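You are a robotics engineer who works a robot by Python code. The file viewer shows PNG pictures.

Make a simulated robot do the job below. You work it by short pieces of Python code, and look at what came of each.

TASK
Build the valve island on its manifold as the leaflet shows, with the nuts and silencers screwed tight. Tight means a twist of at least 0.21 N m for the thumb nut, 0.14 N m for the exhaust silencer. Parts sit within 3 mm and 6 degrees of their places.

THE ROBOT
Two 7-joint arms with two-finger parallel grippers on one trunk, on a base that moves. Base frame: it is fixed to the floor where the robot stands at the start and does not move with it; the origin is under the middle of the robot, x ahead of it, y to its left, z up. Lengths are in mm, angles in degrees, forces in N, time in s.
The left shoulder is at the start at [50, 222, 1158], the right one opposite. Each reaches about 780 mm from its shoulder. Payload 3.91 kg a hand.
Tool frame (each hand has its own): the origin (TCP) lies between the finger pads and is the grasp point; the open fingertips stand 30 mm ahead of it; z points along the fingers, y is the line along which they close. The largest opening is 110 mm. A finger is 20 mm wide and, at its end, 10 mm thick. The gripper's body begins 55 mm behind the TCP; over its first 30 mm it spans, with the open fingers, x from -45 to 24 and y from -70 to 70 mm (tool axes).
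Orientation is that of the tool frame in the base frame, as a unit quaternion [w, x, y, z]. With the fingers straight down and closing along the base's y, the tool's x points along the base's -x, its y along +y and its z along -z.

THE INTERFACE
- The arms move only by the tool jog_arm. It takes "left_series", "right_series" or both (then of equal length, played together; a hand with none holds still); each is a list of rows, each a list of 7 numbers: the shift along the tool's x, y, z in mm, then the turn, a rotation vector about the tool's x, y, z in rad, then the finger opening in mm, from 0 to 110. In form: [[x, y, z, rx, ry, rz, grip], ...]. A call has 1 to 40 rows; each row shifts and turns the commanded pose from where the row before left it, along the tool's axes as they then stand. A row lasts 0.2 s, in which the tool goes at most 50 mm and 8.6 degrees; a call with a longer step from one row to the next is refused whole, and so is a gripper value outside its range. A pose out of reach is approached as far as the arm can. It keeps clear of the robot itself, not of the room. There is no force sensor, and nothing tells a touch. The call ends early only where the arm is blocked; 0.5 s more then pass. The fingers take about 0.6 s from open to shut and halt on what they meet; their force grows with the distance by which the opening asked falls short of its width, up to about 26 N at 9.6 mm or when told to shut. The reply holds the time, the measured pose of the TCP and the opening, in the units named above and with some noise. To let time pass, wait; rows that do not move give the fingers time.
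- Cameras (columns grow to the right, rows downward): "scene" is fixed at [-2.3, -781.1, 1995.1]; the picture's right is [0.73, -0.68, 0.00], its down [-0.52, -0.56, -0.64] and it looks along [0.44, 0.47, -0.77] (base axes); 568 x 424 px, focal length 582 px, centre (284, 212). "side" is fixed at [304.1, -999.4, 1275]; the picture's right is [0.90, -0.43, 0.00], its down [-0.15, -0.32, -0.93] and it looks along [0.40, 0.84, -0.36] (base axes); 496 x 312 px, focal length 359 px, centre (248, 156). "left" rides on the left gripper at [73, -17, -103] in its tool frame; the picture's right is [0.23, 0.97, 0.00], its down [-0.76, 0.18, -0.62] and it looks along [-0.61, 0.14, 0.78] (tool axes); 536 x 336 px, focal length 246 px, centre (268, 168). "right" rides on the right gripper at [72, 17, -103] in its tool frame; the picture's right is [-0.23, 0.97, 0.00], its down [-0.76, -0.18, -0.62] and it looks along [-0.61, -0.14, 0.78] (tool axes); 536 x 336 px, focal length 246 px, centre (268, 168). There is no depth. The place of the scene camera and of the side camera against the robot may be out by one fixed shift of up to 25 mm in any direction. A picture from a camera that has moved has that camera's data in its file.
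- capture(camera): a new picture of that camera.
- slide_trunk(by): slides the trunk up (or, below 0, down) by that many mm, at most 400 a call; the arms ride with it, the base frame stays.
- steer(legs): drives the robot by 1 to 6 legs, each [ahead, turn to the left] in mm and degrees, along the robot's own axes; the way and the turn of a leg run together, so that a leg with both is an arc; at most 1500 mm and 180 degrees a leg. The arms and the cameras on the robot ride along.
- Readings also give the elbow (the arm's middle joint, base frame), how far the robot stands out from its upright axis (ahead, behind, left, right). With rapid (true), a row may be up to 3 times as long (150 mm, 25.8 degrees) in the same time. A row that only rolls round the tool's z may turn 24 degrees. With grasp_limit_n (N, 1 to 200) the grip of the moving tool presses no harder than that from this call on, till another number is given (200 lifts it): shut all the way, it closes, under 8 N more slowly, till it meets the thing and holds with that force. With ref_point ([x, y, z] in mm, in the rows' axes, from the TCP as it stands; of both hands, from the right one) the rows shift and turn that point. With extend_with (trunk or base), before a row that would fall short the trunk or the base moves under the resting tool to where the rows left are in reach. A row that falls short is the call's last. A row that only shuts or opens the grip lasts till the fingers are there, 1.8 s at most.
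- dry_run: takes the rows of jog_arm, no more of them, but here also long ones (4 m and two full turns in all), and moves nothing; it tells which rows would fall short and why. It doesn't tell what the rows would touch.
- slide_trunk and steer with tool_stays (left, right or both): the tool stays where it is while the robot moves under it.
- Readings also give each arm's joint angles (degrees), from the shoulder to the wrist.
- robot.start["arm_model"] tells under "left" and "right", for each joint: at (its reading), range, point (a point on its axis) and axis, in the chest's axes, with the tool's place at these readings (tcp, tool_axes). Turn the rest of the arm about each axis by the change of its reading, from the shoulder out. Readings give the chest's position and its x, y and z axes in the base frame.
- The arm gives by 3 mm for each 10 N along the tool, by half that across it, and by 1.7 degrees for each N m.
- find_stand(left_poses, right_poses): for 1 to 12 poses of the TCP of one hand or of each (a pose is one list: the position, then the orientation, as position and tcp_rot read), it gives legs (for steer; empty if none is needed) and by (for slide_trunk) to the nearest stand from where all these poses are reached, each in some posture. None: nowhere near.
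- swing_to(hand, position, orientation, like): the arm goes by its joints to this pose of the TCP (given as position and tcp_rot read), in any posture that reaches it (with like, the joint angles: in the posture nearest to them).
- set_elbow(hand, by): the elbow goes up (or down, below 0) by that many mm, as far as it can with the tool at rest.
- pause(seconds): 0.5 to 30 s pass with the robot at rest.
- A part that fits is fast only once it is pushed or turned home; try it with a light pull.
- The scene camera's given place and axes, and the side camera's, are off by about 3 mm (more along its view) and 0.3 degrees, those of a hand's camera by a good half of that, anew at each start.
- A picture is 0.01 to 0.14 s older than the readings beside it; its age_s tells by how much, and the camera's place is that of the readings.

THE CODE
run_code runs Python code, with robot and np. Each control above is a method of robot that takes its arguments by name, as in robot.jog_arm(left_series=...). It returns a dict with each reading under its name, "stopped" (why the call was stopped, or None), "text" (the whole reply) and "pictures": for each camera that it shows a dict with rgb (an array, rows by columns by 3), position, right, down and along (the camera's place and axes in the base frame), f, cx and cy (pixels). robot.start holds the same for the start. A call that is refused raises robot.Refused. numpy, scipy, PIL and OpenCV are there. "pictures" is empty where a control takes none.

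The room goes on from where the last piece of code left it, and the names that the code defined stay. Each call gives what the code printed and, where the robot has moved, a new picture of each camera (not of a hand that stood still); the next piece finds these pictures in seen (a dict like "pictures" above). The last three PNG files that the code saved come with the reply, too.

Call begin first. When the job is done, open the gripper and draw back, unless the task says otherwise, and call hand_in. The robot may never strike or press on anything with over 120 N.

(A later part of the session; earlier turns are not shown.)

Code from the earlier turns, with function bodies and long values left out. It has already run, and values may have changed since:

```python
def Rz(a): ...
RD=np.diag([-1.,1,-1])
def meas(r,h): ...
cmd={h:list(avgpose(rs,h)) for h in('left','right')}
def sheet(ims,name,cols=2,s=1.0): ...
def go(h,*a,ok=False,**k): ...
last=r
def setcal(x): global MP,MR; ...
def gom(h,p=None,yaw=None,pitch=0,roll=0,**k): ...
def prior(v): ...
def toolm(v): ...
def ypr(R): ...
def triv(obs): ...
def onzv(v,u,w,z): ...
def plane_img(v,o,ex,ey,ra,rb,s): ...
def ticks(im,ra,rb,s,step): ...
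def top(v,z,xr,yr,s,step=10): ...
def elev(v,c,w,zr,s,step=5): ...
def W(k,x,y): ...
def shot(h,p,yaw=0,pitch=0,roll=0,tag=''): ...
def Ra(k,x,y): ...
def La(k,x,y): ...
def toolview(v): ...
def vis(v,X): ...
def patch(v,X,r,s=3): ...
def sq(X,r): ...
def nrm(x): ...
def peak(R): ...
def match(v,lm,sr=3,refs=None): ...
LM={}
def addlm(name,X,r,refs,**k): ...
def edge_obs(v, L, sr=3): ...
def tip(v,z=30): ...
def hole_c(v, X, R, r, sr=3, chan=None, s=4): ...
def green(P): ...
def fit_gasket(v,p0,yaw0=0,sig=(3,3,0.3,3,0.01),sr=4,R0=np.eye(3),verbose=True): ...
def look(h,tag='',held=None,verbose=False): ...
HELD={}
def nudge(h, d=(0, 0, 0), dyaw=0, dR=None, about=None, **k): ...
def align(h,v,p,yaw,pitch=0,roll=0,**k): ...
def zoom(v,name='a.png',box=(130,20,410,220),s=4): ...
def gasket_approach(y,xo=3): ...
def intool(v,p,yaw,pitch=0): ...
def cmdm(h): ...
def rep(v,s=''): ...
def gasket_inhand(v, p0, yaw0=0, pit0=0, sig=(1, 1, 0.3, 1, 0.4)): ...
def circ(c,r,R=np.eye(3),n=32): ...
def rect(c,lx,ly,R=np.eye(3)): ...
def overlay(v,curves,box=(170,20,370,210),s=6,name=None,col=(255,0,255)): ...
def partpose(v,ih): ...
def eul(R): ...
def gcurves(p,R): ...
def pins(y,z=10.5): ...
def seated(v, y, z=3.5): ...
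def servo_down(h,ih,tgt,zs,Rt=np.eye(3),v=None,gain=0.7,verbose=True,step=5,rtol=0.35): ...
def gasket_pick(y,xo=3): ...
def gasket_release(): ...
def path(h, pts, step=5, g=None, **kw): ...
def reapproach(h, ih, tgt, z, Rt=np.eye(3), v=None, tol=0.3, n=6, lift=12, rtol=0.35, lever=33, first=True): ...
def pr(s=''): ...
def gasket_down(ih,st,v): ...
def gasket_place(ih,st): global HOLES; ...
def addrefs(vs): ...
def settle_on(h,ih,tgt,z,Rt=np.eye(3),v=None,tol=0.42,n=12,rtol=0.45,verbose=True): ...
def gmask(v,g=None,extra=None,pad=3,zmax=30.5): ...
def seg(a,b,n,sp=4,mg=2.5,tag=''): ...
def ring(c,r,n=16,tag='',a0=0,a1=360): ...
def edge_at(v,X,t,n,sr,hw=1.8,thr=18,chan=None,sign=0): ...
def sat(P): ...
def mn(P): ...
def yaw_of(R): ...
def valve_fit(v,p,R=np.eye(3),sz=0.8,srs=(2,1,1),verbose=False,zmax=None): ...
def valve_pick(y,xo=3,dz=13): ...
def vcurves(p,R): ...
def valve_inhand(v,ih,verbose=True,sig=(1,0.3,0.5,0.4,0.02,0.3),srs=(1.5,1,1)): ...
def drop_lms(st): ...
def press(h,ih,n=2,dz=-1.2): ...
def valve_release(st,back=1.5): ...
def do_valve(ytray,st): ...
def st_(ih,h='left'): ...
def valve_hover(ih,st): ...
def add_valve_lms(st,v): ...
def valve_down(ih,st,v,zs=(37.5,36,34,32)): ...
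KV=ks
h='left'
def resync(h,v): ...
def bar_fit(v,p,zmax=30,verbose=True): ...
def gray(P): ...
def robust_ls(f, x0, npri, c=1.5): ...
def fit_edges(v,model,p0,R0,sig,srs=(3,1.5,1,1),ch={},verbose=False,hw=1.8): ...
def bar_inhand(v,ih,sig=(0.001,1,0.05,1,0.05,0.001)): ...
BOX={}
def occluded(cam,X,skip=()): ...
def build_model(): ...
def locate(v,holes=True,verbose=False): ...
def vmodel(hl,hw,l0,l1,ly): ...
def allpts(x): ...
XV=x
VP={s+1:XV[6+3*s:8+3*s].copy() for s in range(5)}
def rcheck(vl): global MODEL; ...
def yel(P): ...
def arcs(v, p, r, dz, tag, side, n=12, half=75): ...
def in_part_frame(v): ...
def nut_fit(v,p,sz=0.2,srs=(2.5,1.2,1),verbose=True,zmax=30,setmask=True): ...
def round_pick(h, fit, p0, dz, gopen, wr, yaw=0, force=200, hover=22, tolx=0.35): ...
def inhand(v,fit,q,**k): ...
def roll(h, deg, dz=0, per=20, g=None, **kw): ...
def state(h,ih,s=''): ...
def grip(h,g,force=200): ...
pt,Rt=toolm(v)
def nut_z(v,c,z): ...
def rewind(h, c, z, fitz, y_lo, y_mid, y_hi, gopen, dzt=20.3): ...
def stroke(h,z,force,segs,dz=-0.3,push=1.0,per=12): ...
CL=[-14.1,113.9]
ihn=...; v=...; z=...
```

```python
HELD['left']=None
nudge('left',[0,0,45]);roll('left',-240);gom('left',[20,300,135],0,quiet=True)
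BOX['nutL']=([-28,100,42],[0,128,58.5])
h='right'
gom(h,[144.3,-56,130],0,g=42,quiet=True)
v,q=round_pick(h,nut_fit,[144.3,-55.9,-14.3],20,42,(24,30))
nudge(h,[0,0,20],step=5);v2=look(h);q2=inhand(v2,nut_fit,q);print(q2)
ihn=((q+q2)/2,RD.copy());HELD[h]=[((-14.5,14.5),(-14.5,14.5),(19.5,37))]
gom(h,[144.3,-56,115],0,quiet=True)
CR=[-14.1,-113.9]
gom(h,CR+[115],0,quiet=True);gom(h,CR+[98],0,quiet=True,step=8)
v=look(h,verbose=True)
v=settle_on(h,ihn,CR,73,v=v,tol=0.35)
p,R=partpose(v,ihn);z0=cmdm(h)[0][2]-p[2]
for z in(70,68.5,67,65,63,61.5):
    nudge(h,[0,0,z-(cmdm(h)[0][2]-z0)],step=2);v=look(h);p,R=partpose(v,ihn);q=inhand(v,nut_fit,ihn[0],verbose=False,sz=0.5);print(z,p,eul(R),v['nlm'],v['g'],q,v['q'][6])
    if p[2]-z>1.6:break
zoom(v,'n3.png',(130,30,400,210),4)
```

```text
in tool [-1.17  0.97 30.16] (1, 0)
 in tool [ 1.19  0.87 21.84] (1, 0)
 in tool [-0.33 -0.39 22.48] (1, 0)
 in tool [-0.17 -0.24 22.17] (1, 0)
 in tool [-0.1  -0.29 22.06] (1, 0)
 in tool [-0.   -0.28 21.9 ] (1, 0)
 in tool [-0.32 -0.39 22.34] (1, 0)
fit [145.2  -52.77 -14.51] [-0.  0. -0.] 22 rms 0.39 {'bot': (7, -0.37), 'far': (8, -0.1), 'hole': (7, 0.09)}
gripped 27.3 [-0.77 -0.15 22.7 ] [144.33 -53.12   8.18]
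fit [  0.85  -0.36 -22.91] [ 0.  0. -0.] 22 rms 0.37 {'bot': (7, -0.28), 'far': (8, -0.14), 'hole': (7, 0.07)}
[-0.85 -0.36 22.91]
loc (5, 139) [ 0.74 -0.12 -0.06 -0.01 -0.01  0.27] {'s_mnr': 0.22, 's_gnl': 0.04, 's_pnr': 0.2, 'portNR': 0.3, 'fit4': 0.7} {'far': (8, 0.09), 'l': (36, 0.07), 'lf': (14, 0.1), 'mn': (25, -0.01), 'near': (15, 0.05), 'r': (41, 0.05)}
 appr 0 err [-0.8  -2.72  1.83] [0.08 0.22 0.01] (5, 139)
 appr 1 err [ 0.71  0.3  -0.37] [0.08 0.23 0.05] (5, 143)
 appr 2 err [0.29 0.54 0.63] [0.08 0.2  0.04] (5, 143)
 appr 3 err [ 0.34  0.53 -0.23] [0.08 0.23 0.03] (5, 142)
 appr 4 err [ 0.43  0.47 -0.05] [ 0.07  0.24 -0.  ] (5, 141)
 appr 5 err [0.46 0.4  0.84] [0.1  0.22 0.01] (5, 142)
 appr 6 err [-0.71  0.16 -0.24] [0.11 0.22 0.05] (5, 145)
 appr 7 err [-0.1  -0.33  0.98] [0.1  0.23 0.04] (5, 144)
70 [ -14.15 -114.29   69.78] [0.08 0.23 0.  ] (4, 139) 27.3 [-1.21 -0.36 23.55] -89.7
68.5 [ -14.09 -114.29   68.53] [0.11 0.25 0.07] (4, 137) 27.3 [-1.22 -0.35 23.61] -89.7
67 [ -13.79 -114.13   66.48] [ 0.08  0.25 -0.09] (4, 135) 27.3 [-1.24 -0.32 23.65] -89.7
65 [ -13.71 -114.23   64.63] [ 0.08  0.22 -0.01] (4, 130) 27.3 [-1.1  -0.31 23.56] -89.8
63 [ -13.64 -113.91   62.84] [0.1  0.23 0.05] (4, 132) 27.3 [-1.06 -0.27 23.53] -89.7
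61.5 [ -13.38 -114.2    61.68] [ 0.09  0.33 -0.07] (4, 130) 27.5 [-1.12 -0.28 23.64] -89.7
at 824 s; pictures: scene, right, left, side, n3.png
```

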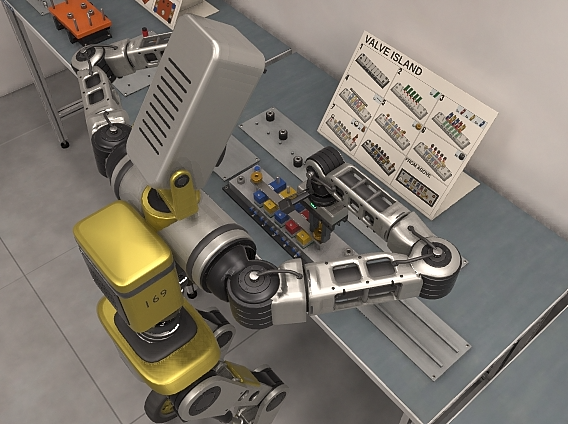

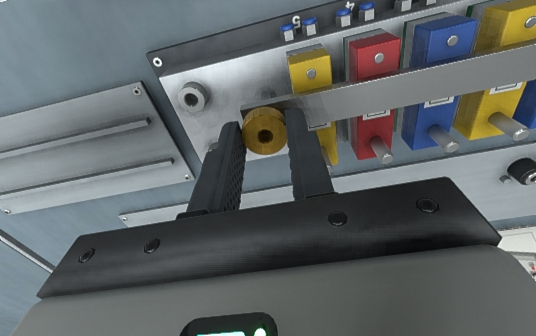

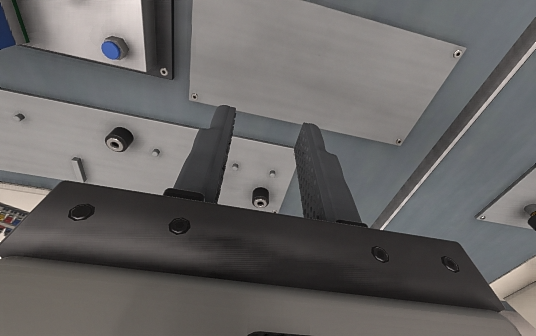

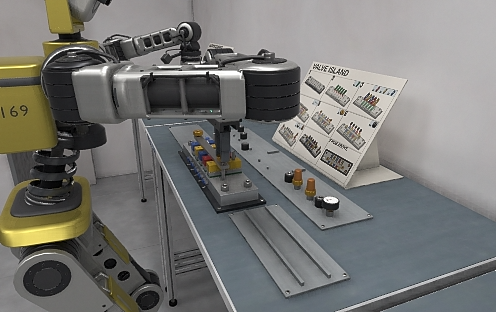

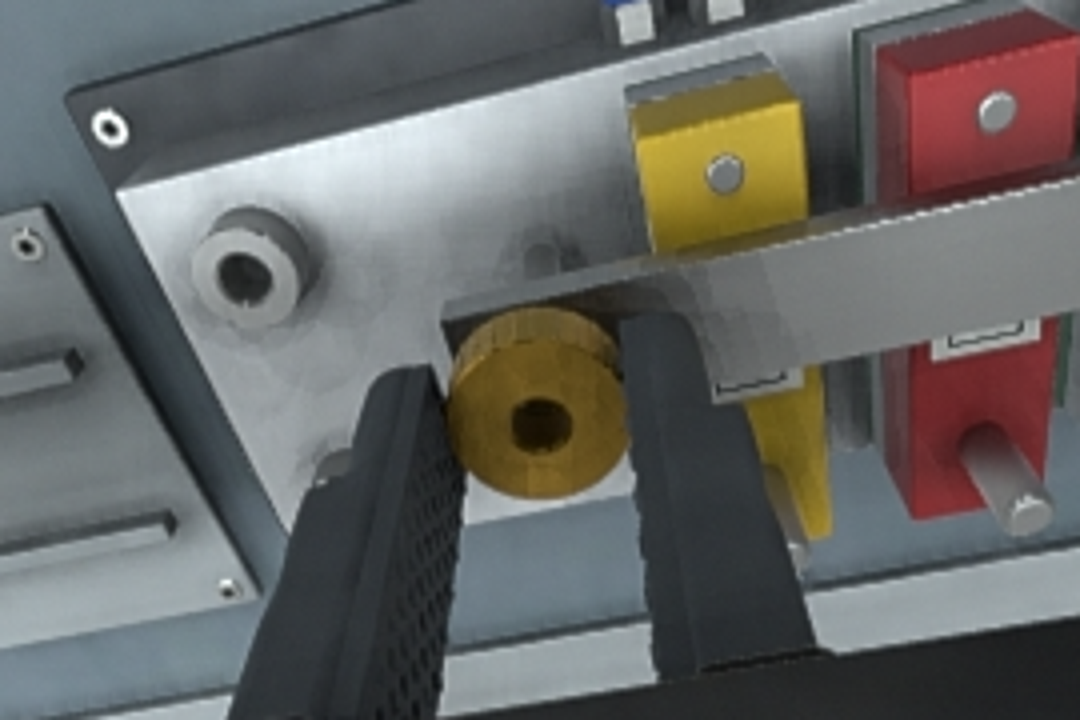

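```python
_locate=locate
def locate(v,holes=True,verbose=False):
    _locate(v,holes,verbose)
    if v['nlm'][0]<3 and v['nlm'][1]<20:v['mp'],v['mR']=prior(v);v['loc']=False
    return v
nudge(h,[0,0,-1]);v=state(h,ihn);nudge(h,[0,0,1])
z,v=rewind(h,CR,62.8,nut_z,0,0,62,38)
for k in range(2):
    v,ihn=stroke(h,z,14 if k==0 else 10,[62,60,60,60,52],dz=-0.2,push=1.3 if k==0 else 0.8)
    z,v=rewind(h,CR,z-1.0,nut_z,-232,0,62,38)
```

```text
part [ -13.38 -114.16   61.69] cmd z 59.77 yaw 0.07 cmd -0.00 lag 0.07 tilt [ 0.22 -0.07] g 27.5 q7 -89.7 (4, 129)
free: part [ -14.09 -113.9    62.38] tool off [-0.18 -0.03  0.84] (4, 122)
 part [ -13.88 -113.94   61.57] cmd z 60.05 yaw -0.34 cmd 0.00 lag -0.34 tilt [ 0.02 -0.06] g 26.2 q7 -89.3 (4, 131)
 part [ -14.3  -114.03   61.85] cmd z 59.85 yaw -60.36 cmd -60.00 lag -0.36 tilt [0.06 0.01] g 26.2 q7 -29.4 (2, 56)
 part [ -14.3  -114.08   60.95] cmd z 59.65 yaw -120.10 cmd -120.00 lag -0.10 tilt [ 0.09 -0.1 ] g 26.2 q7 30.6 (1, 49)
 part [ -14.07 -114.03   61.04] cmd z 59.45 yaw 179.77 cmd -180.00 lag -0.23 tilt [-0.12  0.22] g 26.2 q7 90.7 (1, 145)
 part [ -14.46 -113.67   60.71] cmd z 59.28 yaw 127.71 cmd 128.00 lag -0.29 tilt [-0.23  0.2 ] g 26.2 q7 142.8 (0, 45)
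free: part [ -14.09 -113.92   61.45] tool off [-0.7  -0.04 -0.35] (4, 122)
 part [ -13.81 -113.96   60.6 ] cmd z 59.26 yaw -0.19 cmd 0.00 lag -0.19 tilt [-0.02 -0.17] g 26.1 q7 -89.4 (4, 131)
 part [ -14.26 -114.01   61.02] cmd z 59.06 yaw -60.24 cmd -60.00 lag -0.24 tilt [ 0.05 -0.07] g 26.1 q7 -29.5 (2, 59)
 part [ -14.21 -114.13   60.16] cmd z 58.86 yaw -120.08 cmd -120.00 lag -0.08 tilt [-0.06 -0.18] g 26.1 q7 30.3 (1, 48)
 part [ -14.11 -114.04   60.4 ] cmd z 58.66 yaw -179.93 cmd -180.00 lag 0.07 tilt [-0.14 -0.09] g 26.1 q7 89.9 (1, 144)
 part [ -14.32 -113.55   61.41] cmd z 58.49 yaw 127.79 cmd 128.00 lag -0.21 tilt [-0.08 -0.12] g 26.1 q7 142.1 (0, 49)
free: part [ -14.09 -113.97   60.35] tool off [-0.08  0.43  0.29] (4, 122)
at 862 s; pictures: scene, right, side
```

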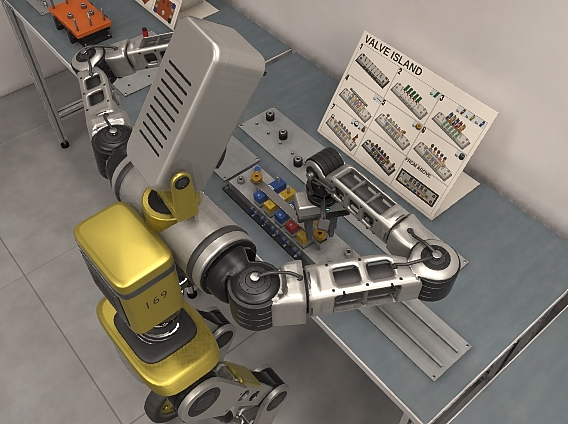

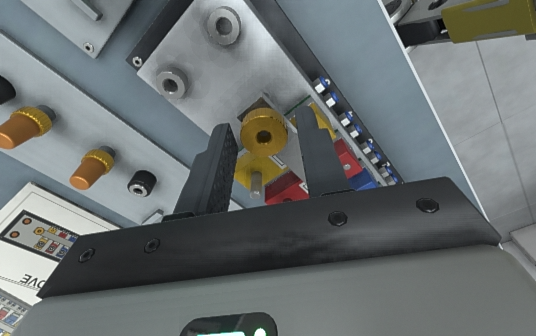

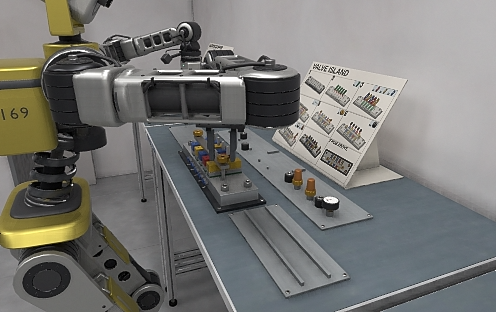

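```python
for k in range(3):
    v,ihn=stroke(h,z,10,[62,60,60,60,52],dz=-0.2,push=0.3)
    z1,v=rewind(h,CR,z-0.9,nut_z,-232,0,62,38)
    dz_=z-z1;z=z1
    if dz_<0.6:break
print(last['right_elbow'])
```

```text
part [ -13.71 -114.     59.89] cmd z 57.37 yaw -0.28 cmd 0.00 lag -0.28 tilt [-0.05 -0.06] g 26.4 q7 -89.3 (4, 128)
 part [ -14.22 -114.11   60.3 ] cmd z 57.17 yaw -60.22 cmd -60.00 lag -0.22 tilt [0.13 0.35] g 26.4 q7 -29.8 (2, 57)
 part [ -14.25 -114.24   59.37] cmd z 56.97 yaw -120.10 cmd -120.00 lag -0.10 tilt [-0.2   0.11] g 26.4 q7 30.3 (1, 49)
 part [ -14.2  -114.05   59.5 ] cmd z 56.77 yaw 179.95 cmd -180.00 lag -0.05 tilt [-0.3   0.19] g 26.4 q7 90.4 (1, 145)
 part [ -14.55 -113.36   59.61] cmd z 56.59 yaw 127.64 cmd 128.00 lag -0.36 tilt [-0.02 -0.05] g 26.4 q7 142.5 (0, 47)
free: part [ -14.09 -113.91   59.32] tool off [-0.44 -0.48  0.8 ] (4, 121)
 part [ -14.51 -113.95   58.76] cmd z 55.72 yaw -0.10 cmd 0.00 lag -0.10 tilt [0.02 0.02] g 26.2 q7 -89.4 (4, 130)
 part [ -14.65 -113.47   59.26] cmd z 55.52 yaw -60.61 cmd -60.00 lag -0.61 tilt [0.22 0.36] g 26.2 q7 -29.2 (2, 57)
 part [ -13.94 -113.59   58.4 ] cmd z 55.32 yaw -120.23 cmd -120.00 lag -0.23 tilt [-0.08  0.08] g 26.2 q7 30.6 (1, 47)
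 part [ -13.94 -114.07   59.41] cmd z 55.12 yaw 179.54 cmd -180.00 lag -0.46 tilt [-0.19  0.03] g 26.2 q7 90.7 (1, 143)
 part [ -14.32 -113.99   59.05] cmd z 54.95 yaw 127.84 cmd 128.00 lag -0.16 tilt [-0.27 -0.01] g 26.2 q7 142.7 (0, 47)
free: part [ -14.09 -113.95   58.37] tool off [-0.53  0.17  0.84] (4, 120)
 part [ -13.58 -113.92   57.55] cmd z 53.24 yaw -0.33 cmd 0.00 lag -0.33 tilt [-0.09  0.23] g 26.3 q7 -89.5 (4, 128)
 part [ -14.19 -114.26   58.04] cmd z 53.04 yaw -60.23 cmd -60.00 lag -0.23 tilt [0.1  0.23] g 26.3 q7 -29.7 (2, 56)
 part [ -14.36 -114.34   57.12] cmd z 52.84 yaw -120.16 cmd -120.00 lag -0.16 tilt [-0.15 -0.17] g 26.3 q7 30.4 (1, 48)
 part [ -14.34 -114.04   57.17] cmd z 52.64 yaw 179.89 cmd -180.00 lag -0.11 tilt [-0.21 -0.06] g 26.3 q7 90.4 (1, 145)
 part [ -14.58 -113.43   56.73] cmd z 52.46 yaw 127.74 cmd 128.00 lag -0.26 tilt [-0.14 -0.28] g 26.3 q7 142.4 (0, 48)
free: part [ -14.09 -113.89   57.35] tool off [ 0.24 -0.13  0.78] (4, 118)
[548.4, -540.4, 1165.5]
at 916 s; pictures: scene, right, side
```

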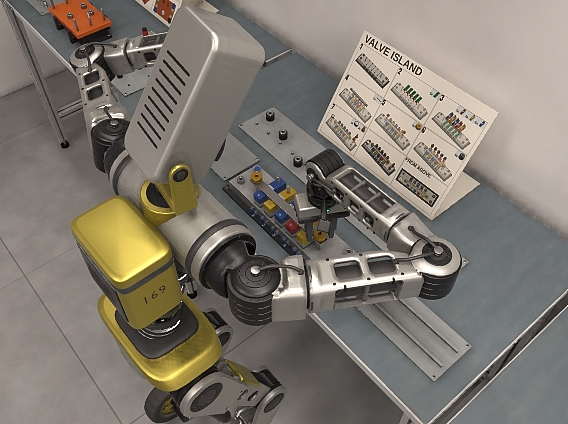

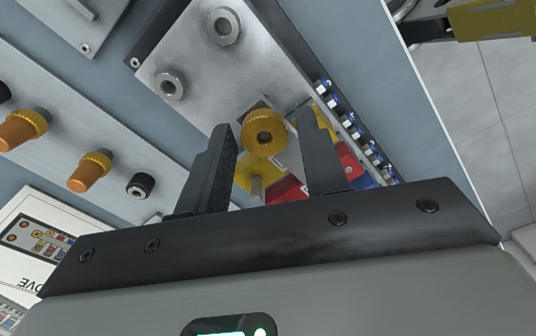

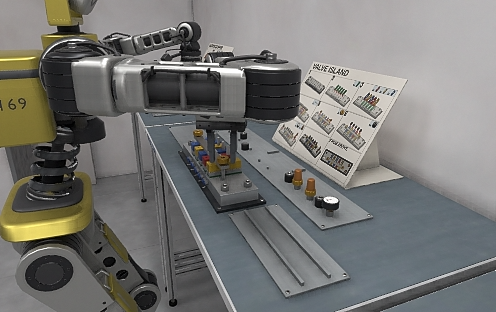

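```python
for k in range(2):
    v,ihn=stroke(h,z,10,[62,60,60,60,52],dz=-0.1,push=0.0)
    z1,v=rewind(h,CR,z-0.6,nut_z,-232,0,62,38)
    dz_=z-z1;z=z1
    if dz_<0.6:break
zoom(v,'n3.png',(130,30,400,210),4)
```

```text
part [ -13.97 -113.86   57.03] cmd z 52.48 yaw -0.42 cmd 0.00 lag -0.42 tilt [-0.12 -0.17] g 26.0 q7 -89.0 (4, 125)
 part [ -14.27 -113.86   58.16] cmd z 52.38 yaw -60.24 cmd -60.00 lag -0.24 tilt [ 0.   -0.02] g 26.0 q7 -29.5 (2, 57)
 part [ -14.2  -114.13   57.81] cmd z 52.28 yaw -120.03 cmd -120.00 lag -0.03 tilt [-0.06  0.05] g 27.3 q7 30.3 (1, 48)
 part [ -13.49 -113.92   57.48] cmd z 52.18 yaw 179.47 cmd -180.00 lag -0.53 tilt [-0.03  0.35] g 26.3 q7 90.9 (1, 144)
 part [ -14.58 -113.36   57.77] cmd z 52.09 yaw 127.92 cmd 128.00 lag -0.08 tilt [-0.09  0.05] g 27.4 q7 142.4 (0, 46)
free: part [ -14.09 -113.88   57.15] tool off [ 0.04 -0.23  0.97] (4, 119)
at 933 s; pictures: scene, side, n3.png
```

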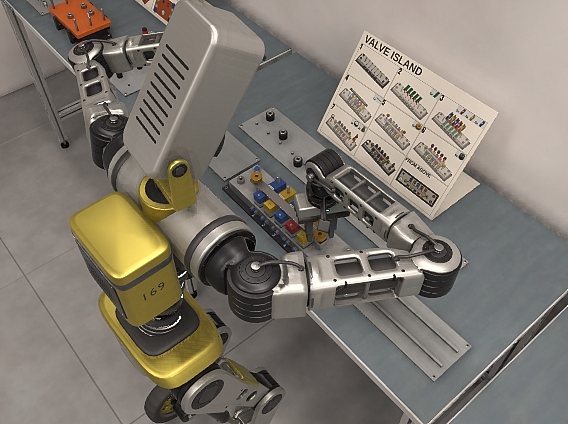

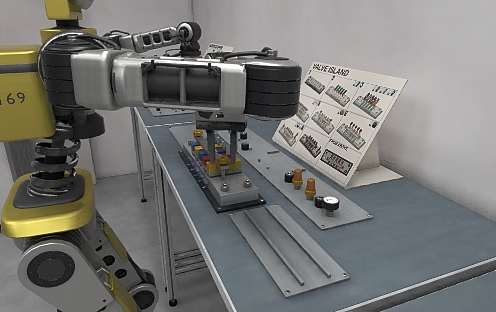

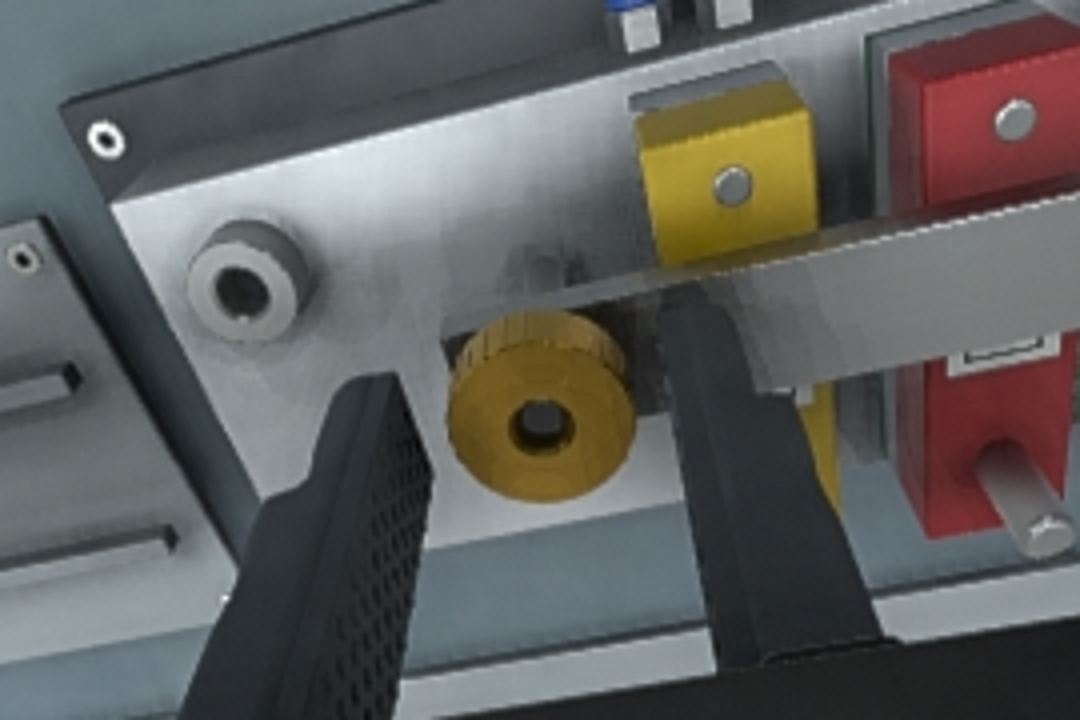

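```python
zR=z;HELD['right']=None
nudge('right',[0,0,45]);roll('right',-62);v=look('right');resync('right',v);gom('right',[20,-300,135],0,quiet=True)
print(last['chest position'],last['trunk travel left (down, up)'])
BOX.pop('nutL');BOX['nutR']=([-28,-128,42],[0,-100,57.2])
h='left';gom(h,CL+[125],0,g=38,quiet=True);v=look(h);resync(h,v);gom(h,CL+[95],0,quiet=True,step=10);v=look(h);resync(h,v)
print(nut_z(v,CL,58.5))
gom(h,CL+[79],0,quiet=True,step=6);HELD[h]=[((-14.5,14.5),(-14.5,14.5),(19.5,37))]
z,v=rewind(h,CL,58.5,nut_z,0,0,240,38)
for k in range(3):
    v,ihn=stroke(h,z,10,[60,60,60,60,54],dz=-0.15,push=0.2)
    z1,v=rewind(h,CL,z-0.7,nut_z,-54,0,240,38)
    dz_=z-z1;z=z1
    if dz_<0.6:break
```

```text
[262.7, -149.7, 1158.1] [-400.0, 82.0]
[-14.1  113.86  58.58]
free: part [-14.1  113.81  58.58] tool off [0.89 0.66 0.6 ] (4, 114)
 part [-13.19 114.27  58.75] cmd z 56.60 yaw -179.80 cmd 180.00 lag 0.20 tilt [ 0.17 -0.01] g 26.5 q7 81.5 (0, 160)
 part [-13.92 113.61  57.7 ] cmd z 56.45 yaw 119.75 cmd 120.00 lag -0.25 tilt [0.17 0.33] g 26.5 q7 20.9 (1, 48)
 part [-14.19 113.69  57.52] cmd z 56.30 yaw 60.19 cmd 60.00 lag 0.19 tilt [-0.24  0.2 ] g 26.5 q7 -38.6 (2, 60)
 part [-14.08 113.96  57.49] cmd z 56.15 yaw 0.33 cmd 0.00 lag 0.33 tilt [-0.04 -0.1 ] g 26.9 q7 -98.3 (4, 120)
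 part [-14.57 114.82  57.78] cmd z 56.01 yaw -53.98 cmd -54.00 lag 0.02 tilt [ 0.07 -0.1 ] g 27.4 q7 -152.8 (2, 58)
free: part [-14.09 113.87  57.87] tool off [-0.27  0.55  2.09] (4, 116)
 part [-12.77 114.3   57.58] cmd z 55.17 yaw -179.81 cmd -180.00 lag 0.19 tilt [ 0.02 -0.03] g 26.6 q7 81.4 (0, 154)
 part [-14.05 113.51  56.88] cmd z 55.02 yaw 119.87 cmd 120.00 lag -0.13 tilt [-0.19 -0.01] g 27.2 q7 21.3 (2, 48)
 part [-14.19 113.75  56.81] cmd z 54.87 yaw 60.08 cmd 60.00 lag 0.08 tilt [-0.07  0.14] g 27.4 q7 -38.7 (2, 58)
 part [-14.02 113.96  57.33] cmd z 54.72 yaw -0.15 cmd 0.00 lag -0.15 tilt [-0.09  0.08] g 26.2 q7 -98.9 (4, 120)
 part [-14.46 114.79  57.42] cmd z 54.59 yaw -53.83 cmd -54.00 lag 0.17 tilt [ 0.03 -0.26] g 27.2 q7 -152.6 (2, 59)
free: part [-14.1  113.9   57.87] tool off [ 0.23  0.94 -1.01] (4, 110)
at 981 s; pictures: scene, right, left, side
```

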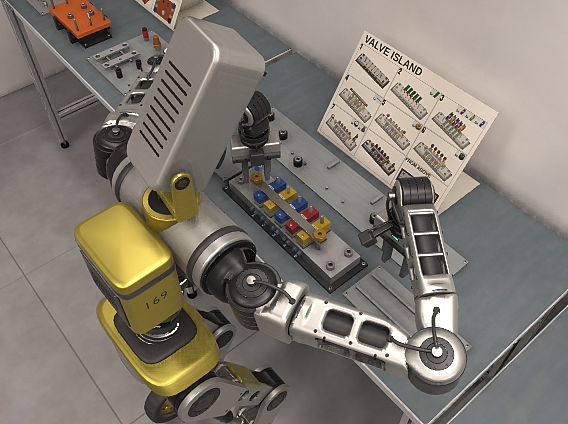

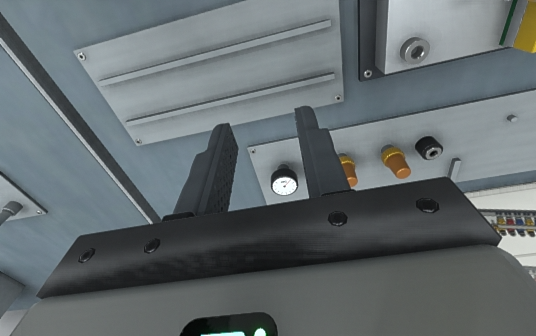

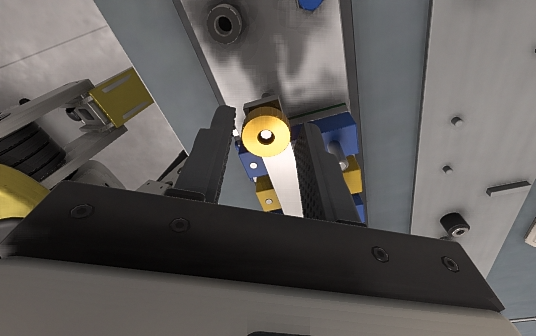

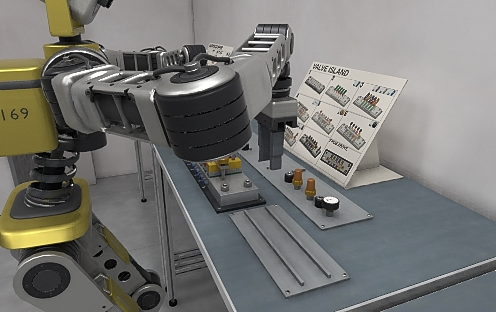

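```python
zL=z
def lagof(v,h):
    pt,Rt=toolm(v);cy=ypr(cmdm(h)[1])[0];return (ypr(Rt)[0]-cy+180)%360-180,(ypr(MR.T@v['R'])[0]-cy+180)%360-180
roll(h,-215);v=look(h);pt,Rt=toolm(v);nudge(h,(np.array(CL+[zL+19.5])-pt));
base=[]
for k in range(10):
    roll(h,-5,per=2.5);v=look(h);base.append(lagof(v,h))
roll(h,50);v=look(h);print(toolm(v)[0])
grip(h,0,200);TV=[look(h)];print(TV[0]['g'],lagof(TV[0],h))
for k in range(10):
    roll(h,-5,per=2.5);v=look(h);TV.append(v);print(k,np.array(lagof(v,h)),np.array(base[k]),v['g'],toolm(v)[0],v['nlm'])
grip(h,38);v=look(h);print('open',np.array(lagof(v,h)),toolm(v)[0]);TV.append(v)
sheet([top(w,zL,(-32,4),(96,132),8,0) for w in TV],'t1.png',6)
```

```text
[-14.35 113.28  76.83]
26.2 (np.float64(-0.020661313693665306), np.float64(0.01732896516412552))
0 [0.45 0.48] [-0.1  -0.11] 26.2 [-14.55 113.86  76.71] (4, 93)
1 [0.4  0.39] [0.04 0.05] 26.2 [-14.62 113.98  76.8 ] (3, 102)
2 [0.45 0.45] [0.18 0.11] 26.2 [-14.71 114.03  76.73] (4, 107)
3 [0.46 0.29] [0.15 0.17] 26.2 [-14.64 114.09  76.69] (4, 116)
4 [0.54 0.59] [0.21 0.13] 26.2 [-14.65 114.03  76.69] (4, 119)
5 [0.32 0.31] [-0.09 -0.26] 26.2 [-14.69 114.12  76.65] (7, 126)
6 [0.55 0.6 ] [0.16 0.13] 26.2 [-14.69 114.14  76.72] (9, 117)
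7 [0.43 0.26] [0.11 0.04] 26.2 [-14.71 114.17  76.79] (9, 110)
8 [0.22 0.14] [0.23 0.27] 26.2 [-14.78 114.23  76.84] (11, 97)
9 [0.37 0.33] [0.26 0.21] 26.2 [-14.71 114.22  76.8 ] (9, 97)
open [0.3  0.33] [-14.61 113.95  77.05]
at 1012 s; pictures: scene, left, side, t1.png
```

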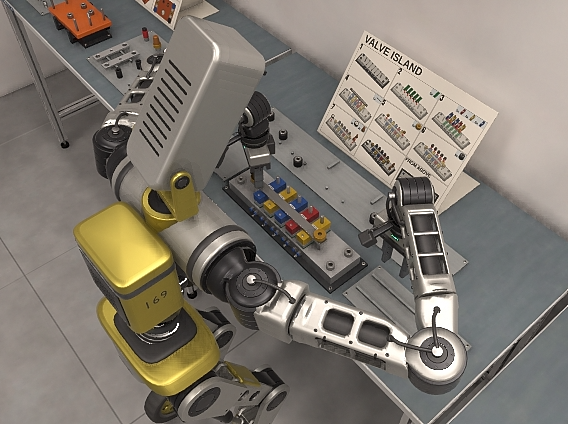

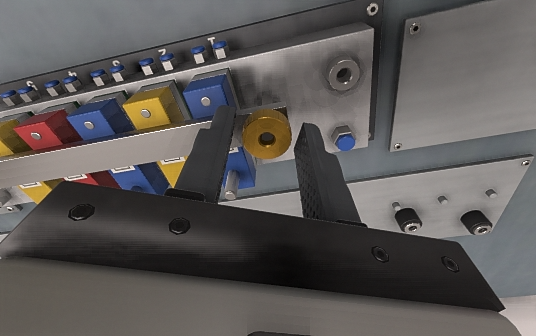

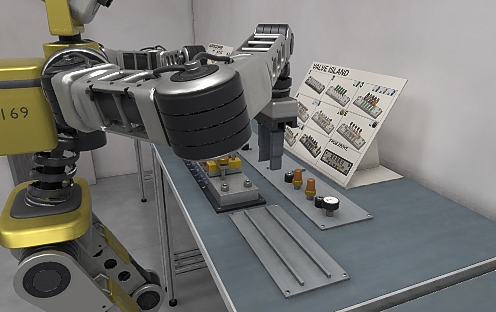

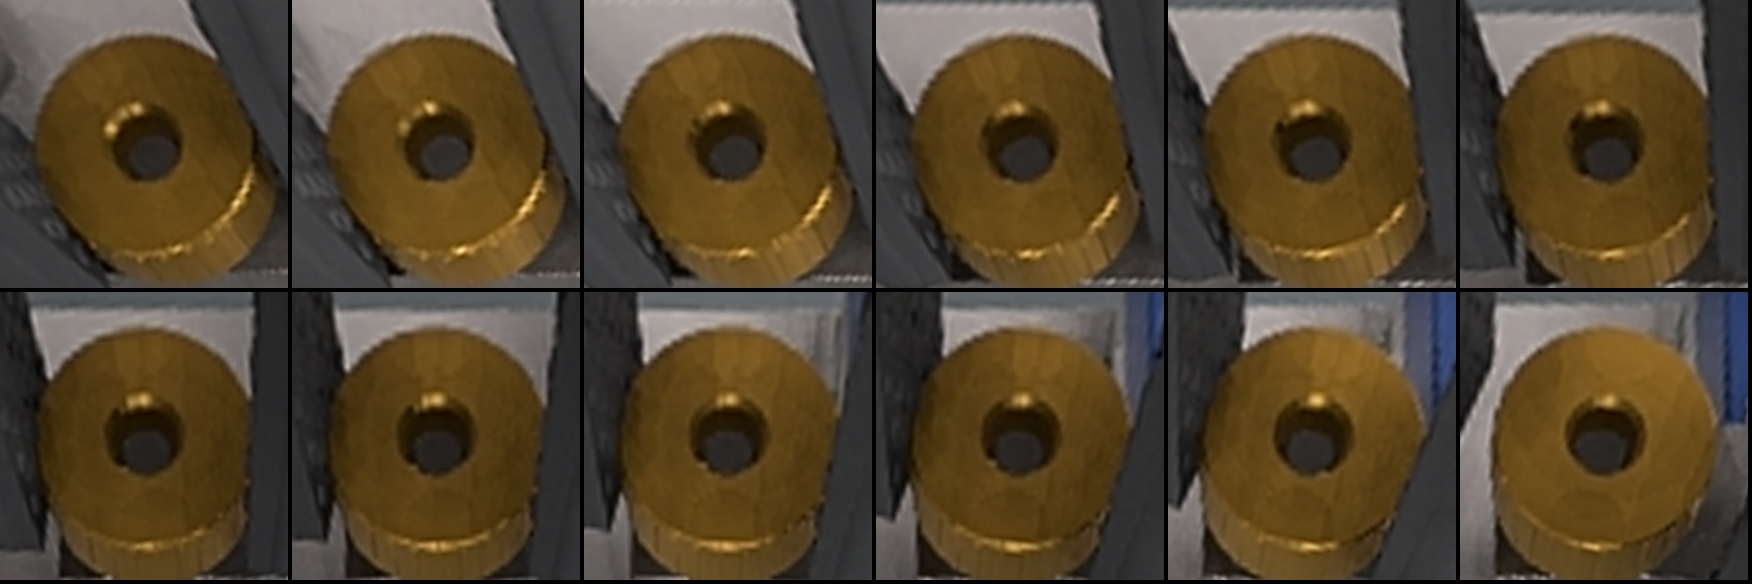

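```python
def lagr(r,h):
    cy=ypr(cmdm(h)[1])[0];return (ypr(MR.T@meas(r,h)[1])[0]-cy+180)%360-180
roll(h,25);z,v=rewind(h,CL,zL,nut_z,0,0,240,38,dzt=19.5)
grip(h,0,200);out=[]
for k in range(24):
    r=roll(h,-12,per=6);out.append((lagr(r,h),r[h+'_grip_width']))
print(np.array(out).T)
z,v=rewind(h,CL,zL,nut_z,-48,0,240,38,dzt=19.5)
```

```text
free: part [-14.1  113.86  57.67] tool off [-0.56  0.12 -0.19] (4, 109)
[[ 0.63  0.7   1.02  0.4   0.36  0.75  0.27  0.19  0.78  0.43  0.25  0.78  0.21  0.01  0.68  0.23  0.08  0.77  0.29  0.36  0.98  0.49  0.19  0.78]
 [26.   25.9  25.9  27.   27.1  26.1  27.1  26.8  25.8  27.   26.8  26.1  27.   26.6  26.2  27.   26.9  26.   26.9  27.1  26.1  27.1  26.8  26.3 ]]
free: part [-14.1  113.83  57.69] tool off [ 0.13 -0.45  0.34] (4, 110)
at 1042 s; pictures: scene, left, side
```

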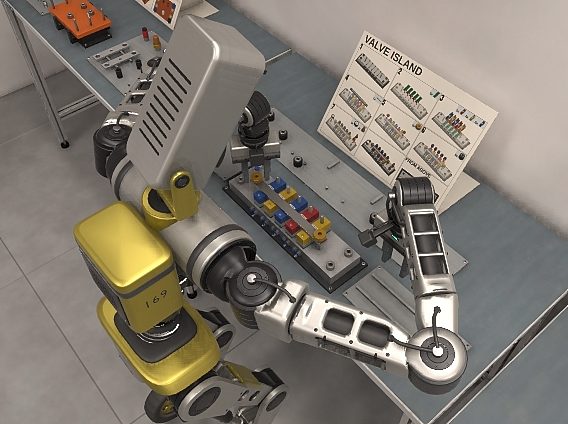

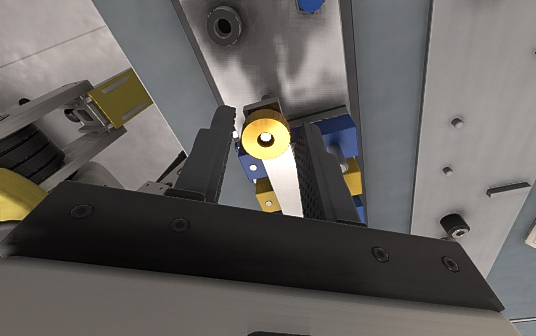

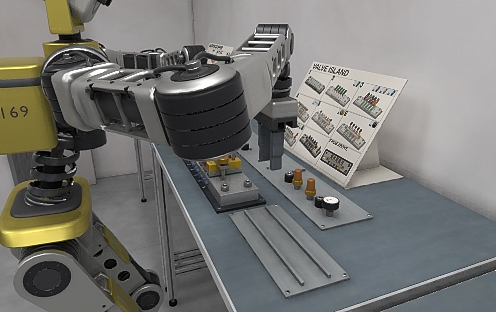

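```python
zL=z;HELD['left']=None
nudge('left',[0,0,45]);roll('left',-240);v=look('left');resync('left',v);gom('left',[20,300,135],0,quiet=True)
BOX.pop('nutR');BOX['nutL']=([-28,100,42],[0,128,57.7])
h='right';gom(h,CR+[125],0,g=38,quiet=True);v=look(h);resync(h,v);gom(h,CR+[95],0,quiet=True,step=10);v=look(h);resync(h,v)
print(nut_z(v,CR,57.2))
gom(h,CR+[77.5],0,quiet=True,step=6);HELD[h]=[((-14.5,14.5),(-14.5,14.5),(18.5,37))]
z,v=rewind(h,CR,57.2,nut_z,0,0,62,38,dzt=19.5)
base=[]
for k in range(6):r=roll(h,-12,per=6);base.append(lagr(r,h))
print('free',np.array(base));roll(h,72)
grip(h,0,200);out=[]
for k in range(20):
    r=roll(h,-12,per=6);out.append((lagr(r,h),r[h+'_grip_width']))
print(np.array(out).T)
z,v=rewind(h,CR,z,nut_z,-178,0,0.001,38,dzt=19.5)
```

```text
[ -14.1  -113.88   57.16]
free: part [ -14.09 -113.94   57.26] tool off [ 1.07 -1.33  0.79] (4, 116)
free [-0.24 -0.36 -0.4  -0.33 -0.26 -0.33]
[[-0.03 -0.25  0.41  0.24 -0.26 -0.21  0.63  0.11  0.02  0.37 -0.13 -0.41  0.16  0.08 -0.24  0.12  0.11  0.05  0.01  0.08]
 [27.   26.3  25.8  25.9  27.   26.6  26.3  27.   27.1  26.4  27.1  26.8  26.3  26.7  26.7  26.1  26.9  26.9  26.4  26.8 ]]
free: part [ -14.09 -113.93   57.18] tool off [-0.21 -0.3  -0.33] (4, 116)
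at 1080 s; pictures: scene, right, left, side
```

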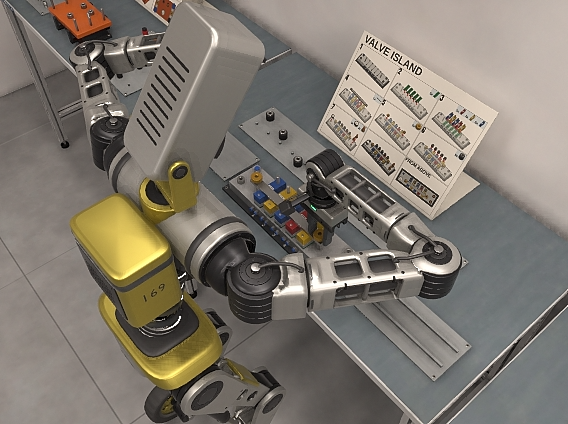

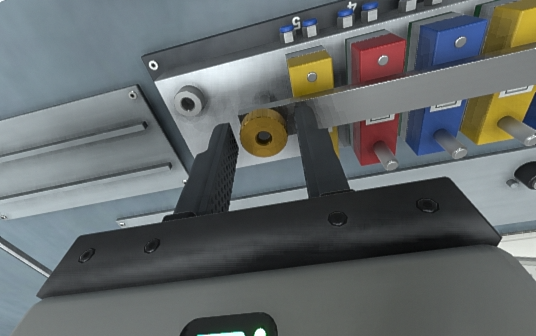

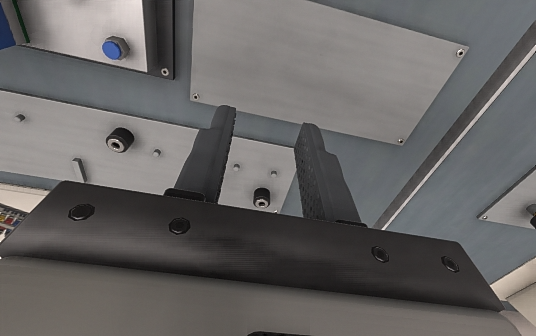

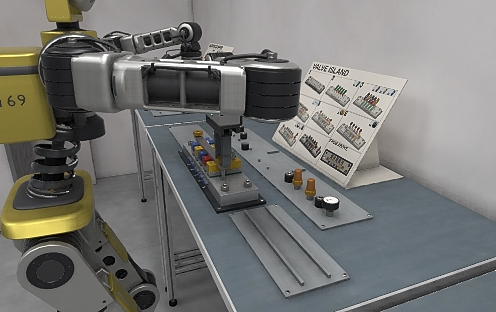

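```python
zR=z;HELD['right']=None
nudge('right',[0,0,45]);v=look('right');resync('right',v)
BOX['nutR']=([-28,-128,42],[0,-100,57.4])
for k in['p1','p2','p5','p6','p7']:LM[k]['amax']=14
gom(h,[162,-122.6,120],0,g=40,quiet=True);gom(h,[162,-122.6,42],0,quiet=True,step=20);v=look(h,verbose=True)
print(triv([La(3,1323,574),La(5,1575,980),La(6,762,1246)]))
sheet([top(v,-8,(135,185),(-147,-97),12,5),top(v,-11,(135,185),(-147,-97),12,5),top(v,-30,(135,195),(-152,-92),10,5)],'c1.png',3)
```

```text
loc (0, 0) [0. 0. 0. 0. 0. 0.] {} {}
(array([181.95, 249.75, -10.46]), array([0.35, 0.72, 0.49]))
at 1085 s; pictures: scene, right, side, c1.png
```

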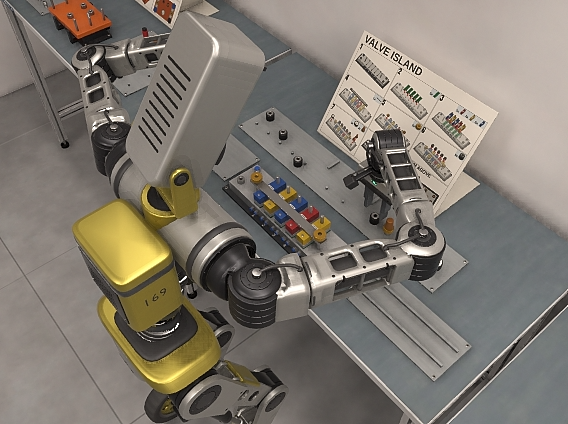

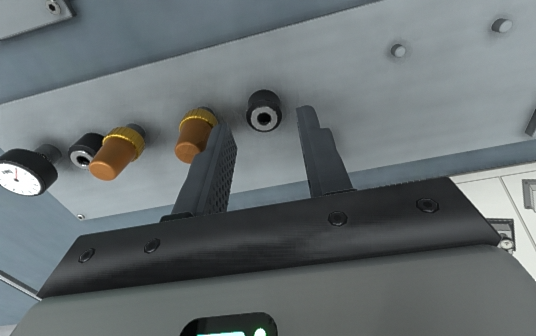

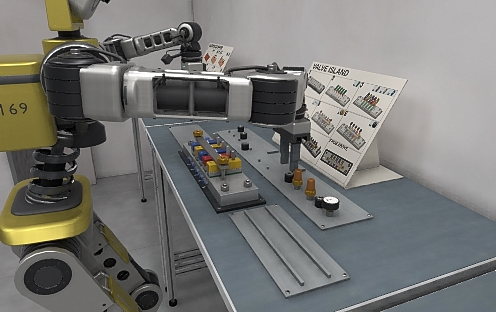

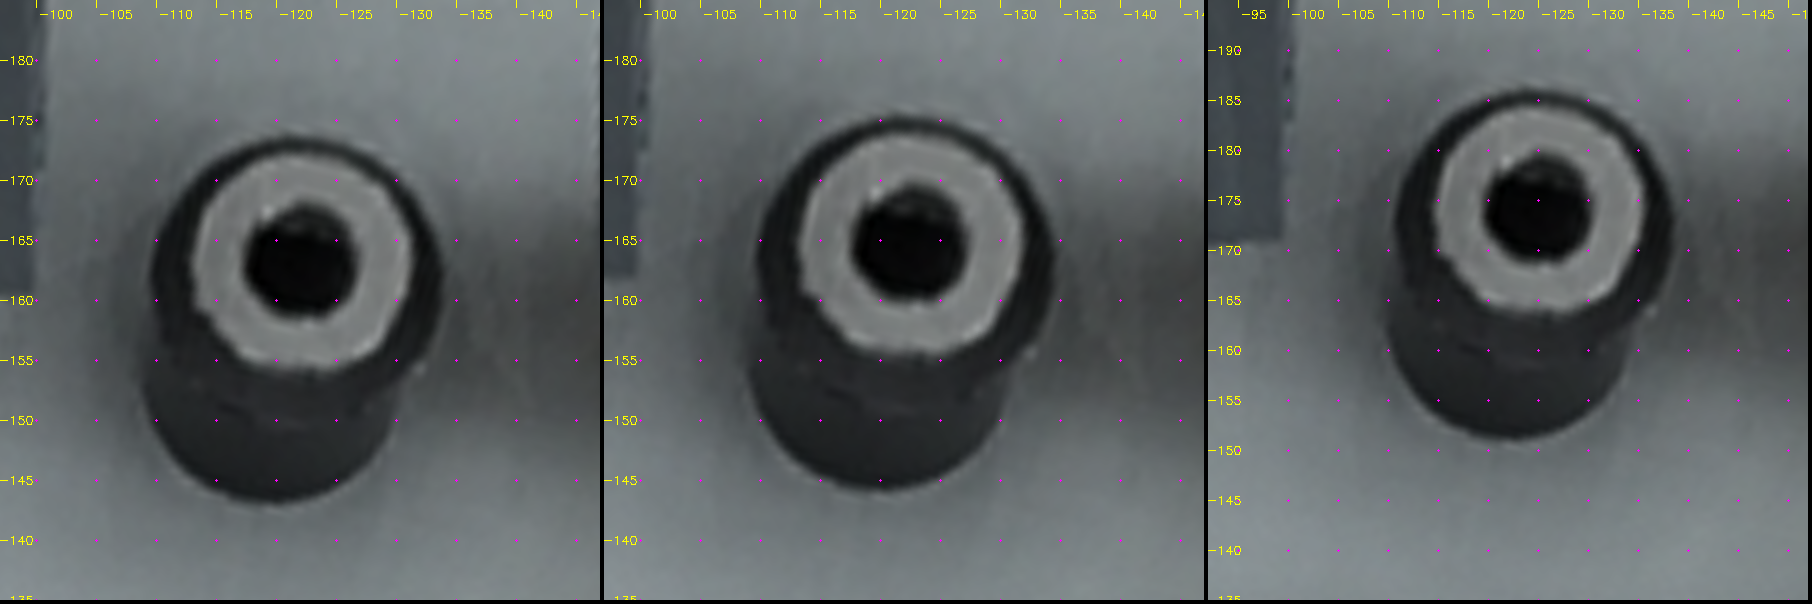

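```python
def coil_fit(v,p,sz=0.2,srs=(3,1.5,1),verbose=True,zmax=30,setmask=True,sig=None):
    if setmask:v['mask']=gmask(v,pad=1,zmax=min(zmax,20))
    M=ring([0,0,0],9.1,16,'cap')+ring([0,0,0],4.7,12,'bore')
    ch={'cap':dict(chan=gray,sign=-1),'bore':dict(chan=gray,sign=1)}
    p,R,n=fit_edges(v,M,p,np.eye(3),sig or (3,3,sz,1e-3,1e-3,1e-3),srs=srs,ch=ch,hw=0.8,verbose=verbose);return p
print(coil_fit(v,[162.5,-122.3,-8]))
def inhand(v,fit,q,zm=12,**k):
    w=in_part_frame(v);w['mask']=gmask(v,pad=1,zmax=min(30,q[2]+zm));return RD@fit(w,RD.T@q,setmask=False,**k)
def round_pick(h,fit,p0,dz,gopen,wr,yaw=0,force=200,hover=22,tolx=0.6,zm=12):
    p0=np.array(p0,float)
    gom(h,p0+[0,0,30+hover],yaw,g=gopen,quiet=True,step=20)
    v=look(h);resync(h,v);p=fit(v,p0,verbose=False)
    zs=[dz+10,dz]
    for k,zz in enumerate(zs+[dz]*4):
        pt,Rt=toolm(v);d=p+[0,0,zz]-pt
        if k>=len(zs) and abs((Rt.T@d)[0])<tolx+0.1*(k-len(zs)) and abs((Rt.T@d)[1])<0.8 and abs(d[2])<1.3:break
        if k>=len(zs):
            P,Rc=cmd[h];P=P+MR@(d*0.6);path(h,[(P+[0,0,5],Rc),(P+[0,0,5],Rc),(P,Rc)],step=8)
        else:nudge(h,d,step=6)
        v=look(h);p=fit(v,[p[0],p[1],p0[2]],verbose=False,zmax=min(30,zz+zm))
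        pt,Rt=toolm(v);print(' in tool',Rt.T@(p-pt),v['nlm'])
    go(h,g=0,grasp_limit_n=force,quiet=True);v=look(h);p=fit(v,[p[0],p[1],p0[2]],zmax=dz+zm)
    pt,Rt=toolm(v);q=Rt.T@(p-pt);print('gripped',v['g'],q,pt)
    assert wr[0]<v['g']<wr[1]
    return v,q
def tube(st):return (np.array([VP[st][0],VP[st][1],0])+Rz(XV[8+3*(st-1)])@[26,0,0])[:2]
# check the tube places in a top view
sheet([overlay(w,[circ([*tube(s),56],3) for s in range(1,6)]+[circ([*tube(s),55],4) for s in range(1,6)],box=b,s=5) for w,b in((KV[0],(120,85,400,175)),(KV[1],(20,60,300,150)),(KV[2],(256,85,536,195)))],'c2.png',1)
v,q=round_pick(h,coil_fit,[163,-122.3,-8],16,38,(20,26),zm=3)
nudge(h,[0,0,20],step=5);v2=look(h);q2=inhand(v2,coil_fit,q,zm=3);print(q2)
zoom(v2,'c3.png',(190,60,340,210),5)
```

```text
fit [ 163.12 -122.1    -7.99] [-0. -0.  0.] 28 rms 0.21 {'bore': (12, 0.05), 'cap': (16, 0.03)}
[ 163.12 -122.1    -7.99]
 in tool [ 0.16  0.18 26.79] (0, 0)
 in tool [ 0.09  0.13 16.11] (0, 0)
fit [ 162.49 -123.3    -8.02] [0. 0. 0.] 27 rms 0.36 {'bore': (12, -0.06), 'cap': (15, -0.03)}
gripped 23.9 [ 0.15 -0.02 15.98] [ 162.65 -123.32    7.96]
fit [ -0.14  -0.1  -16.03] [0. 0. 0.] 24 rms 0.45 {'bore': (9, -0.12), 'cap': (15, -0.07)}
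[ 0.14 -0.1  16.03]
at 1092 s; pictures: scene, right, side, c2.png, c3.png
```

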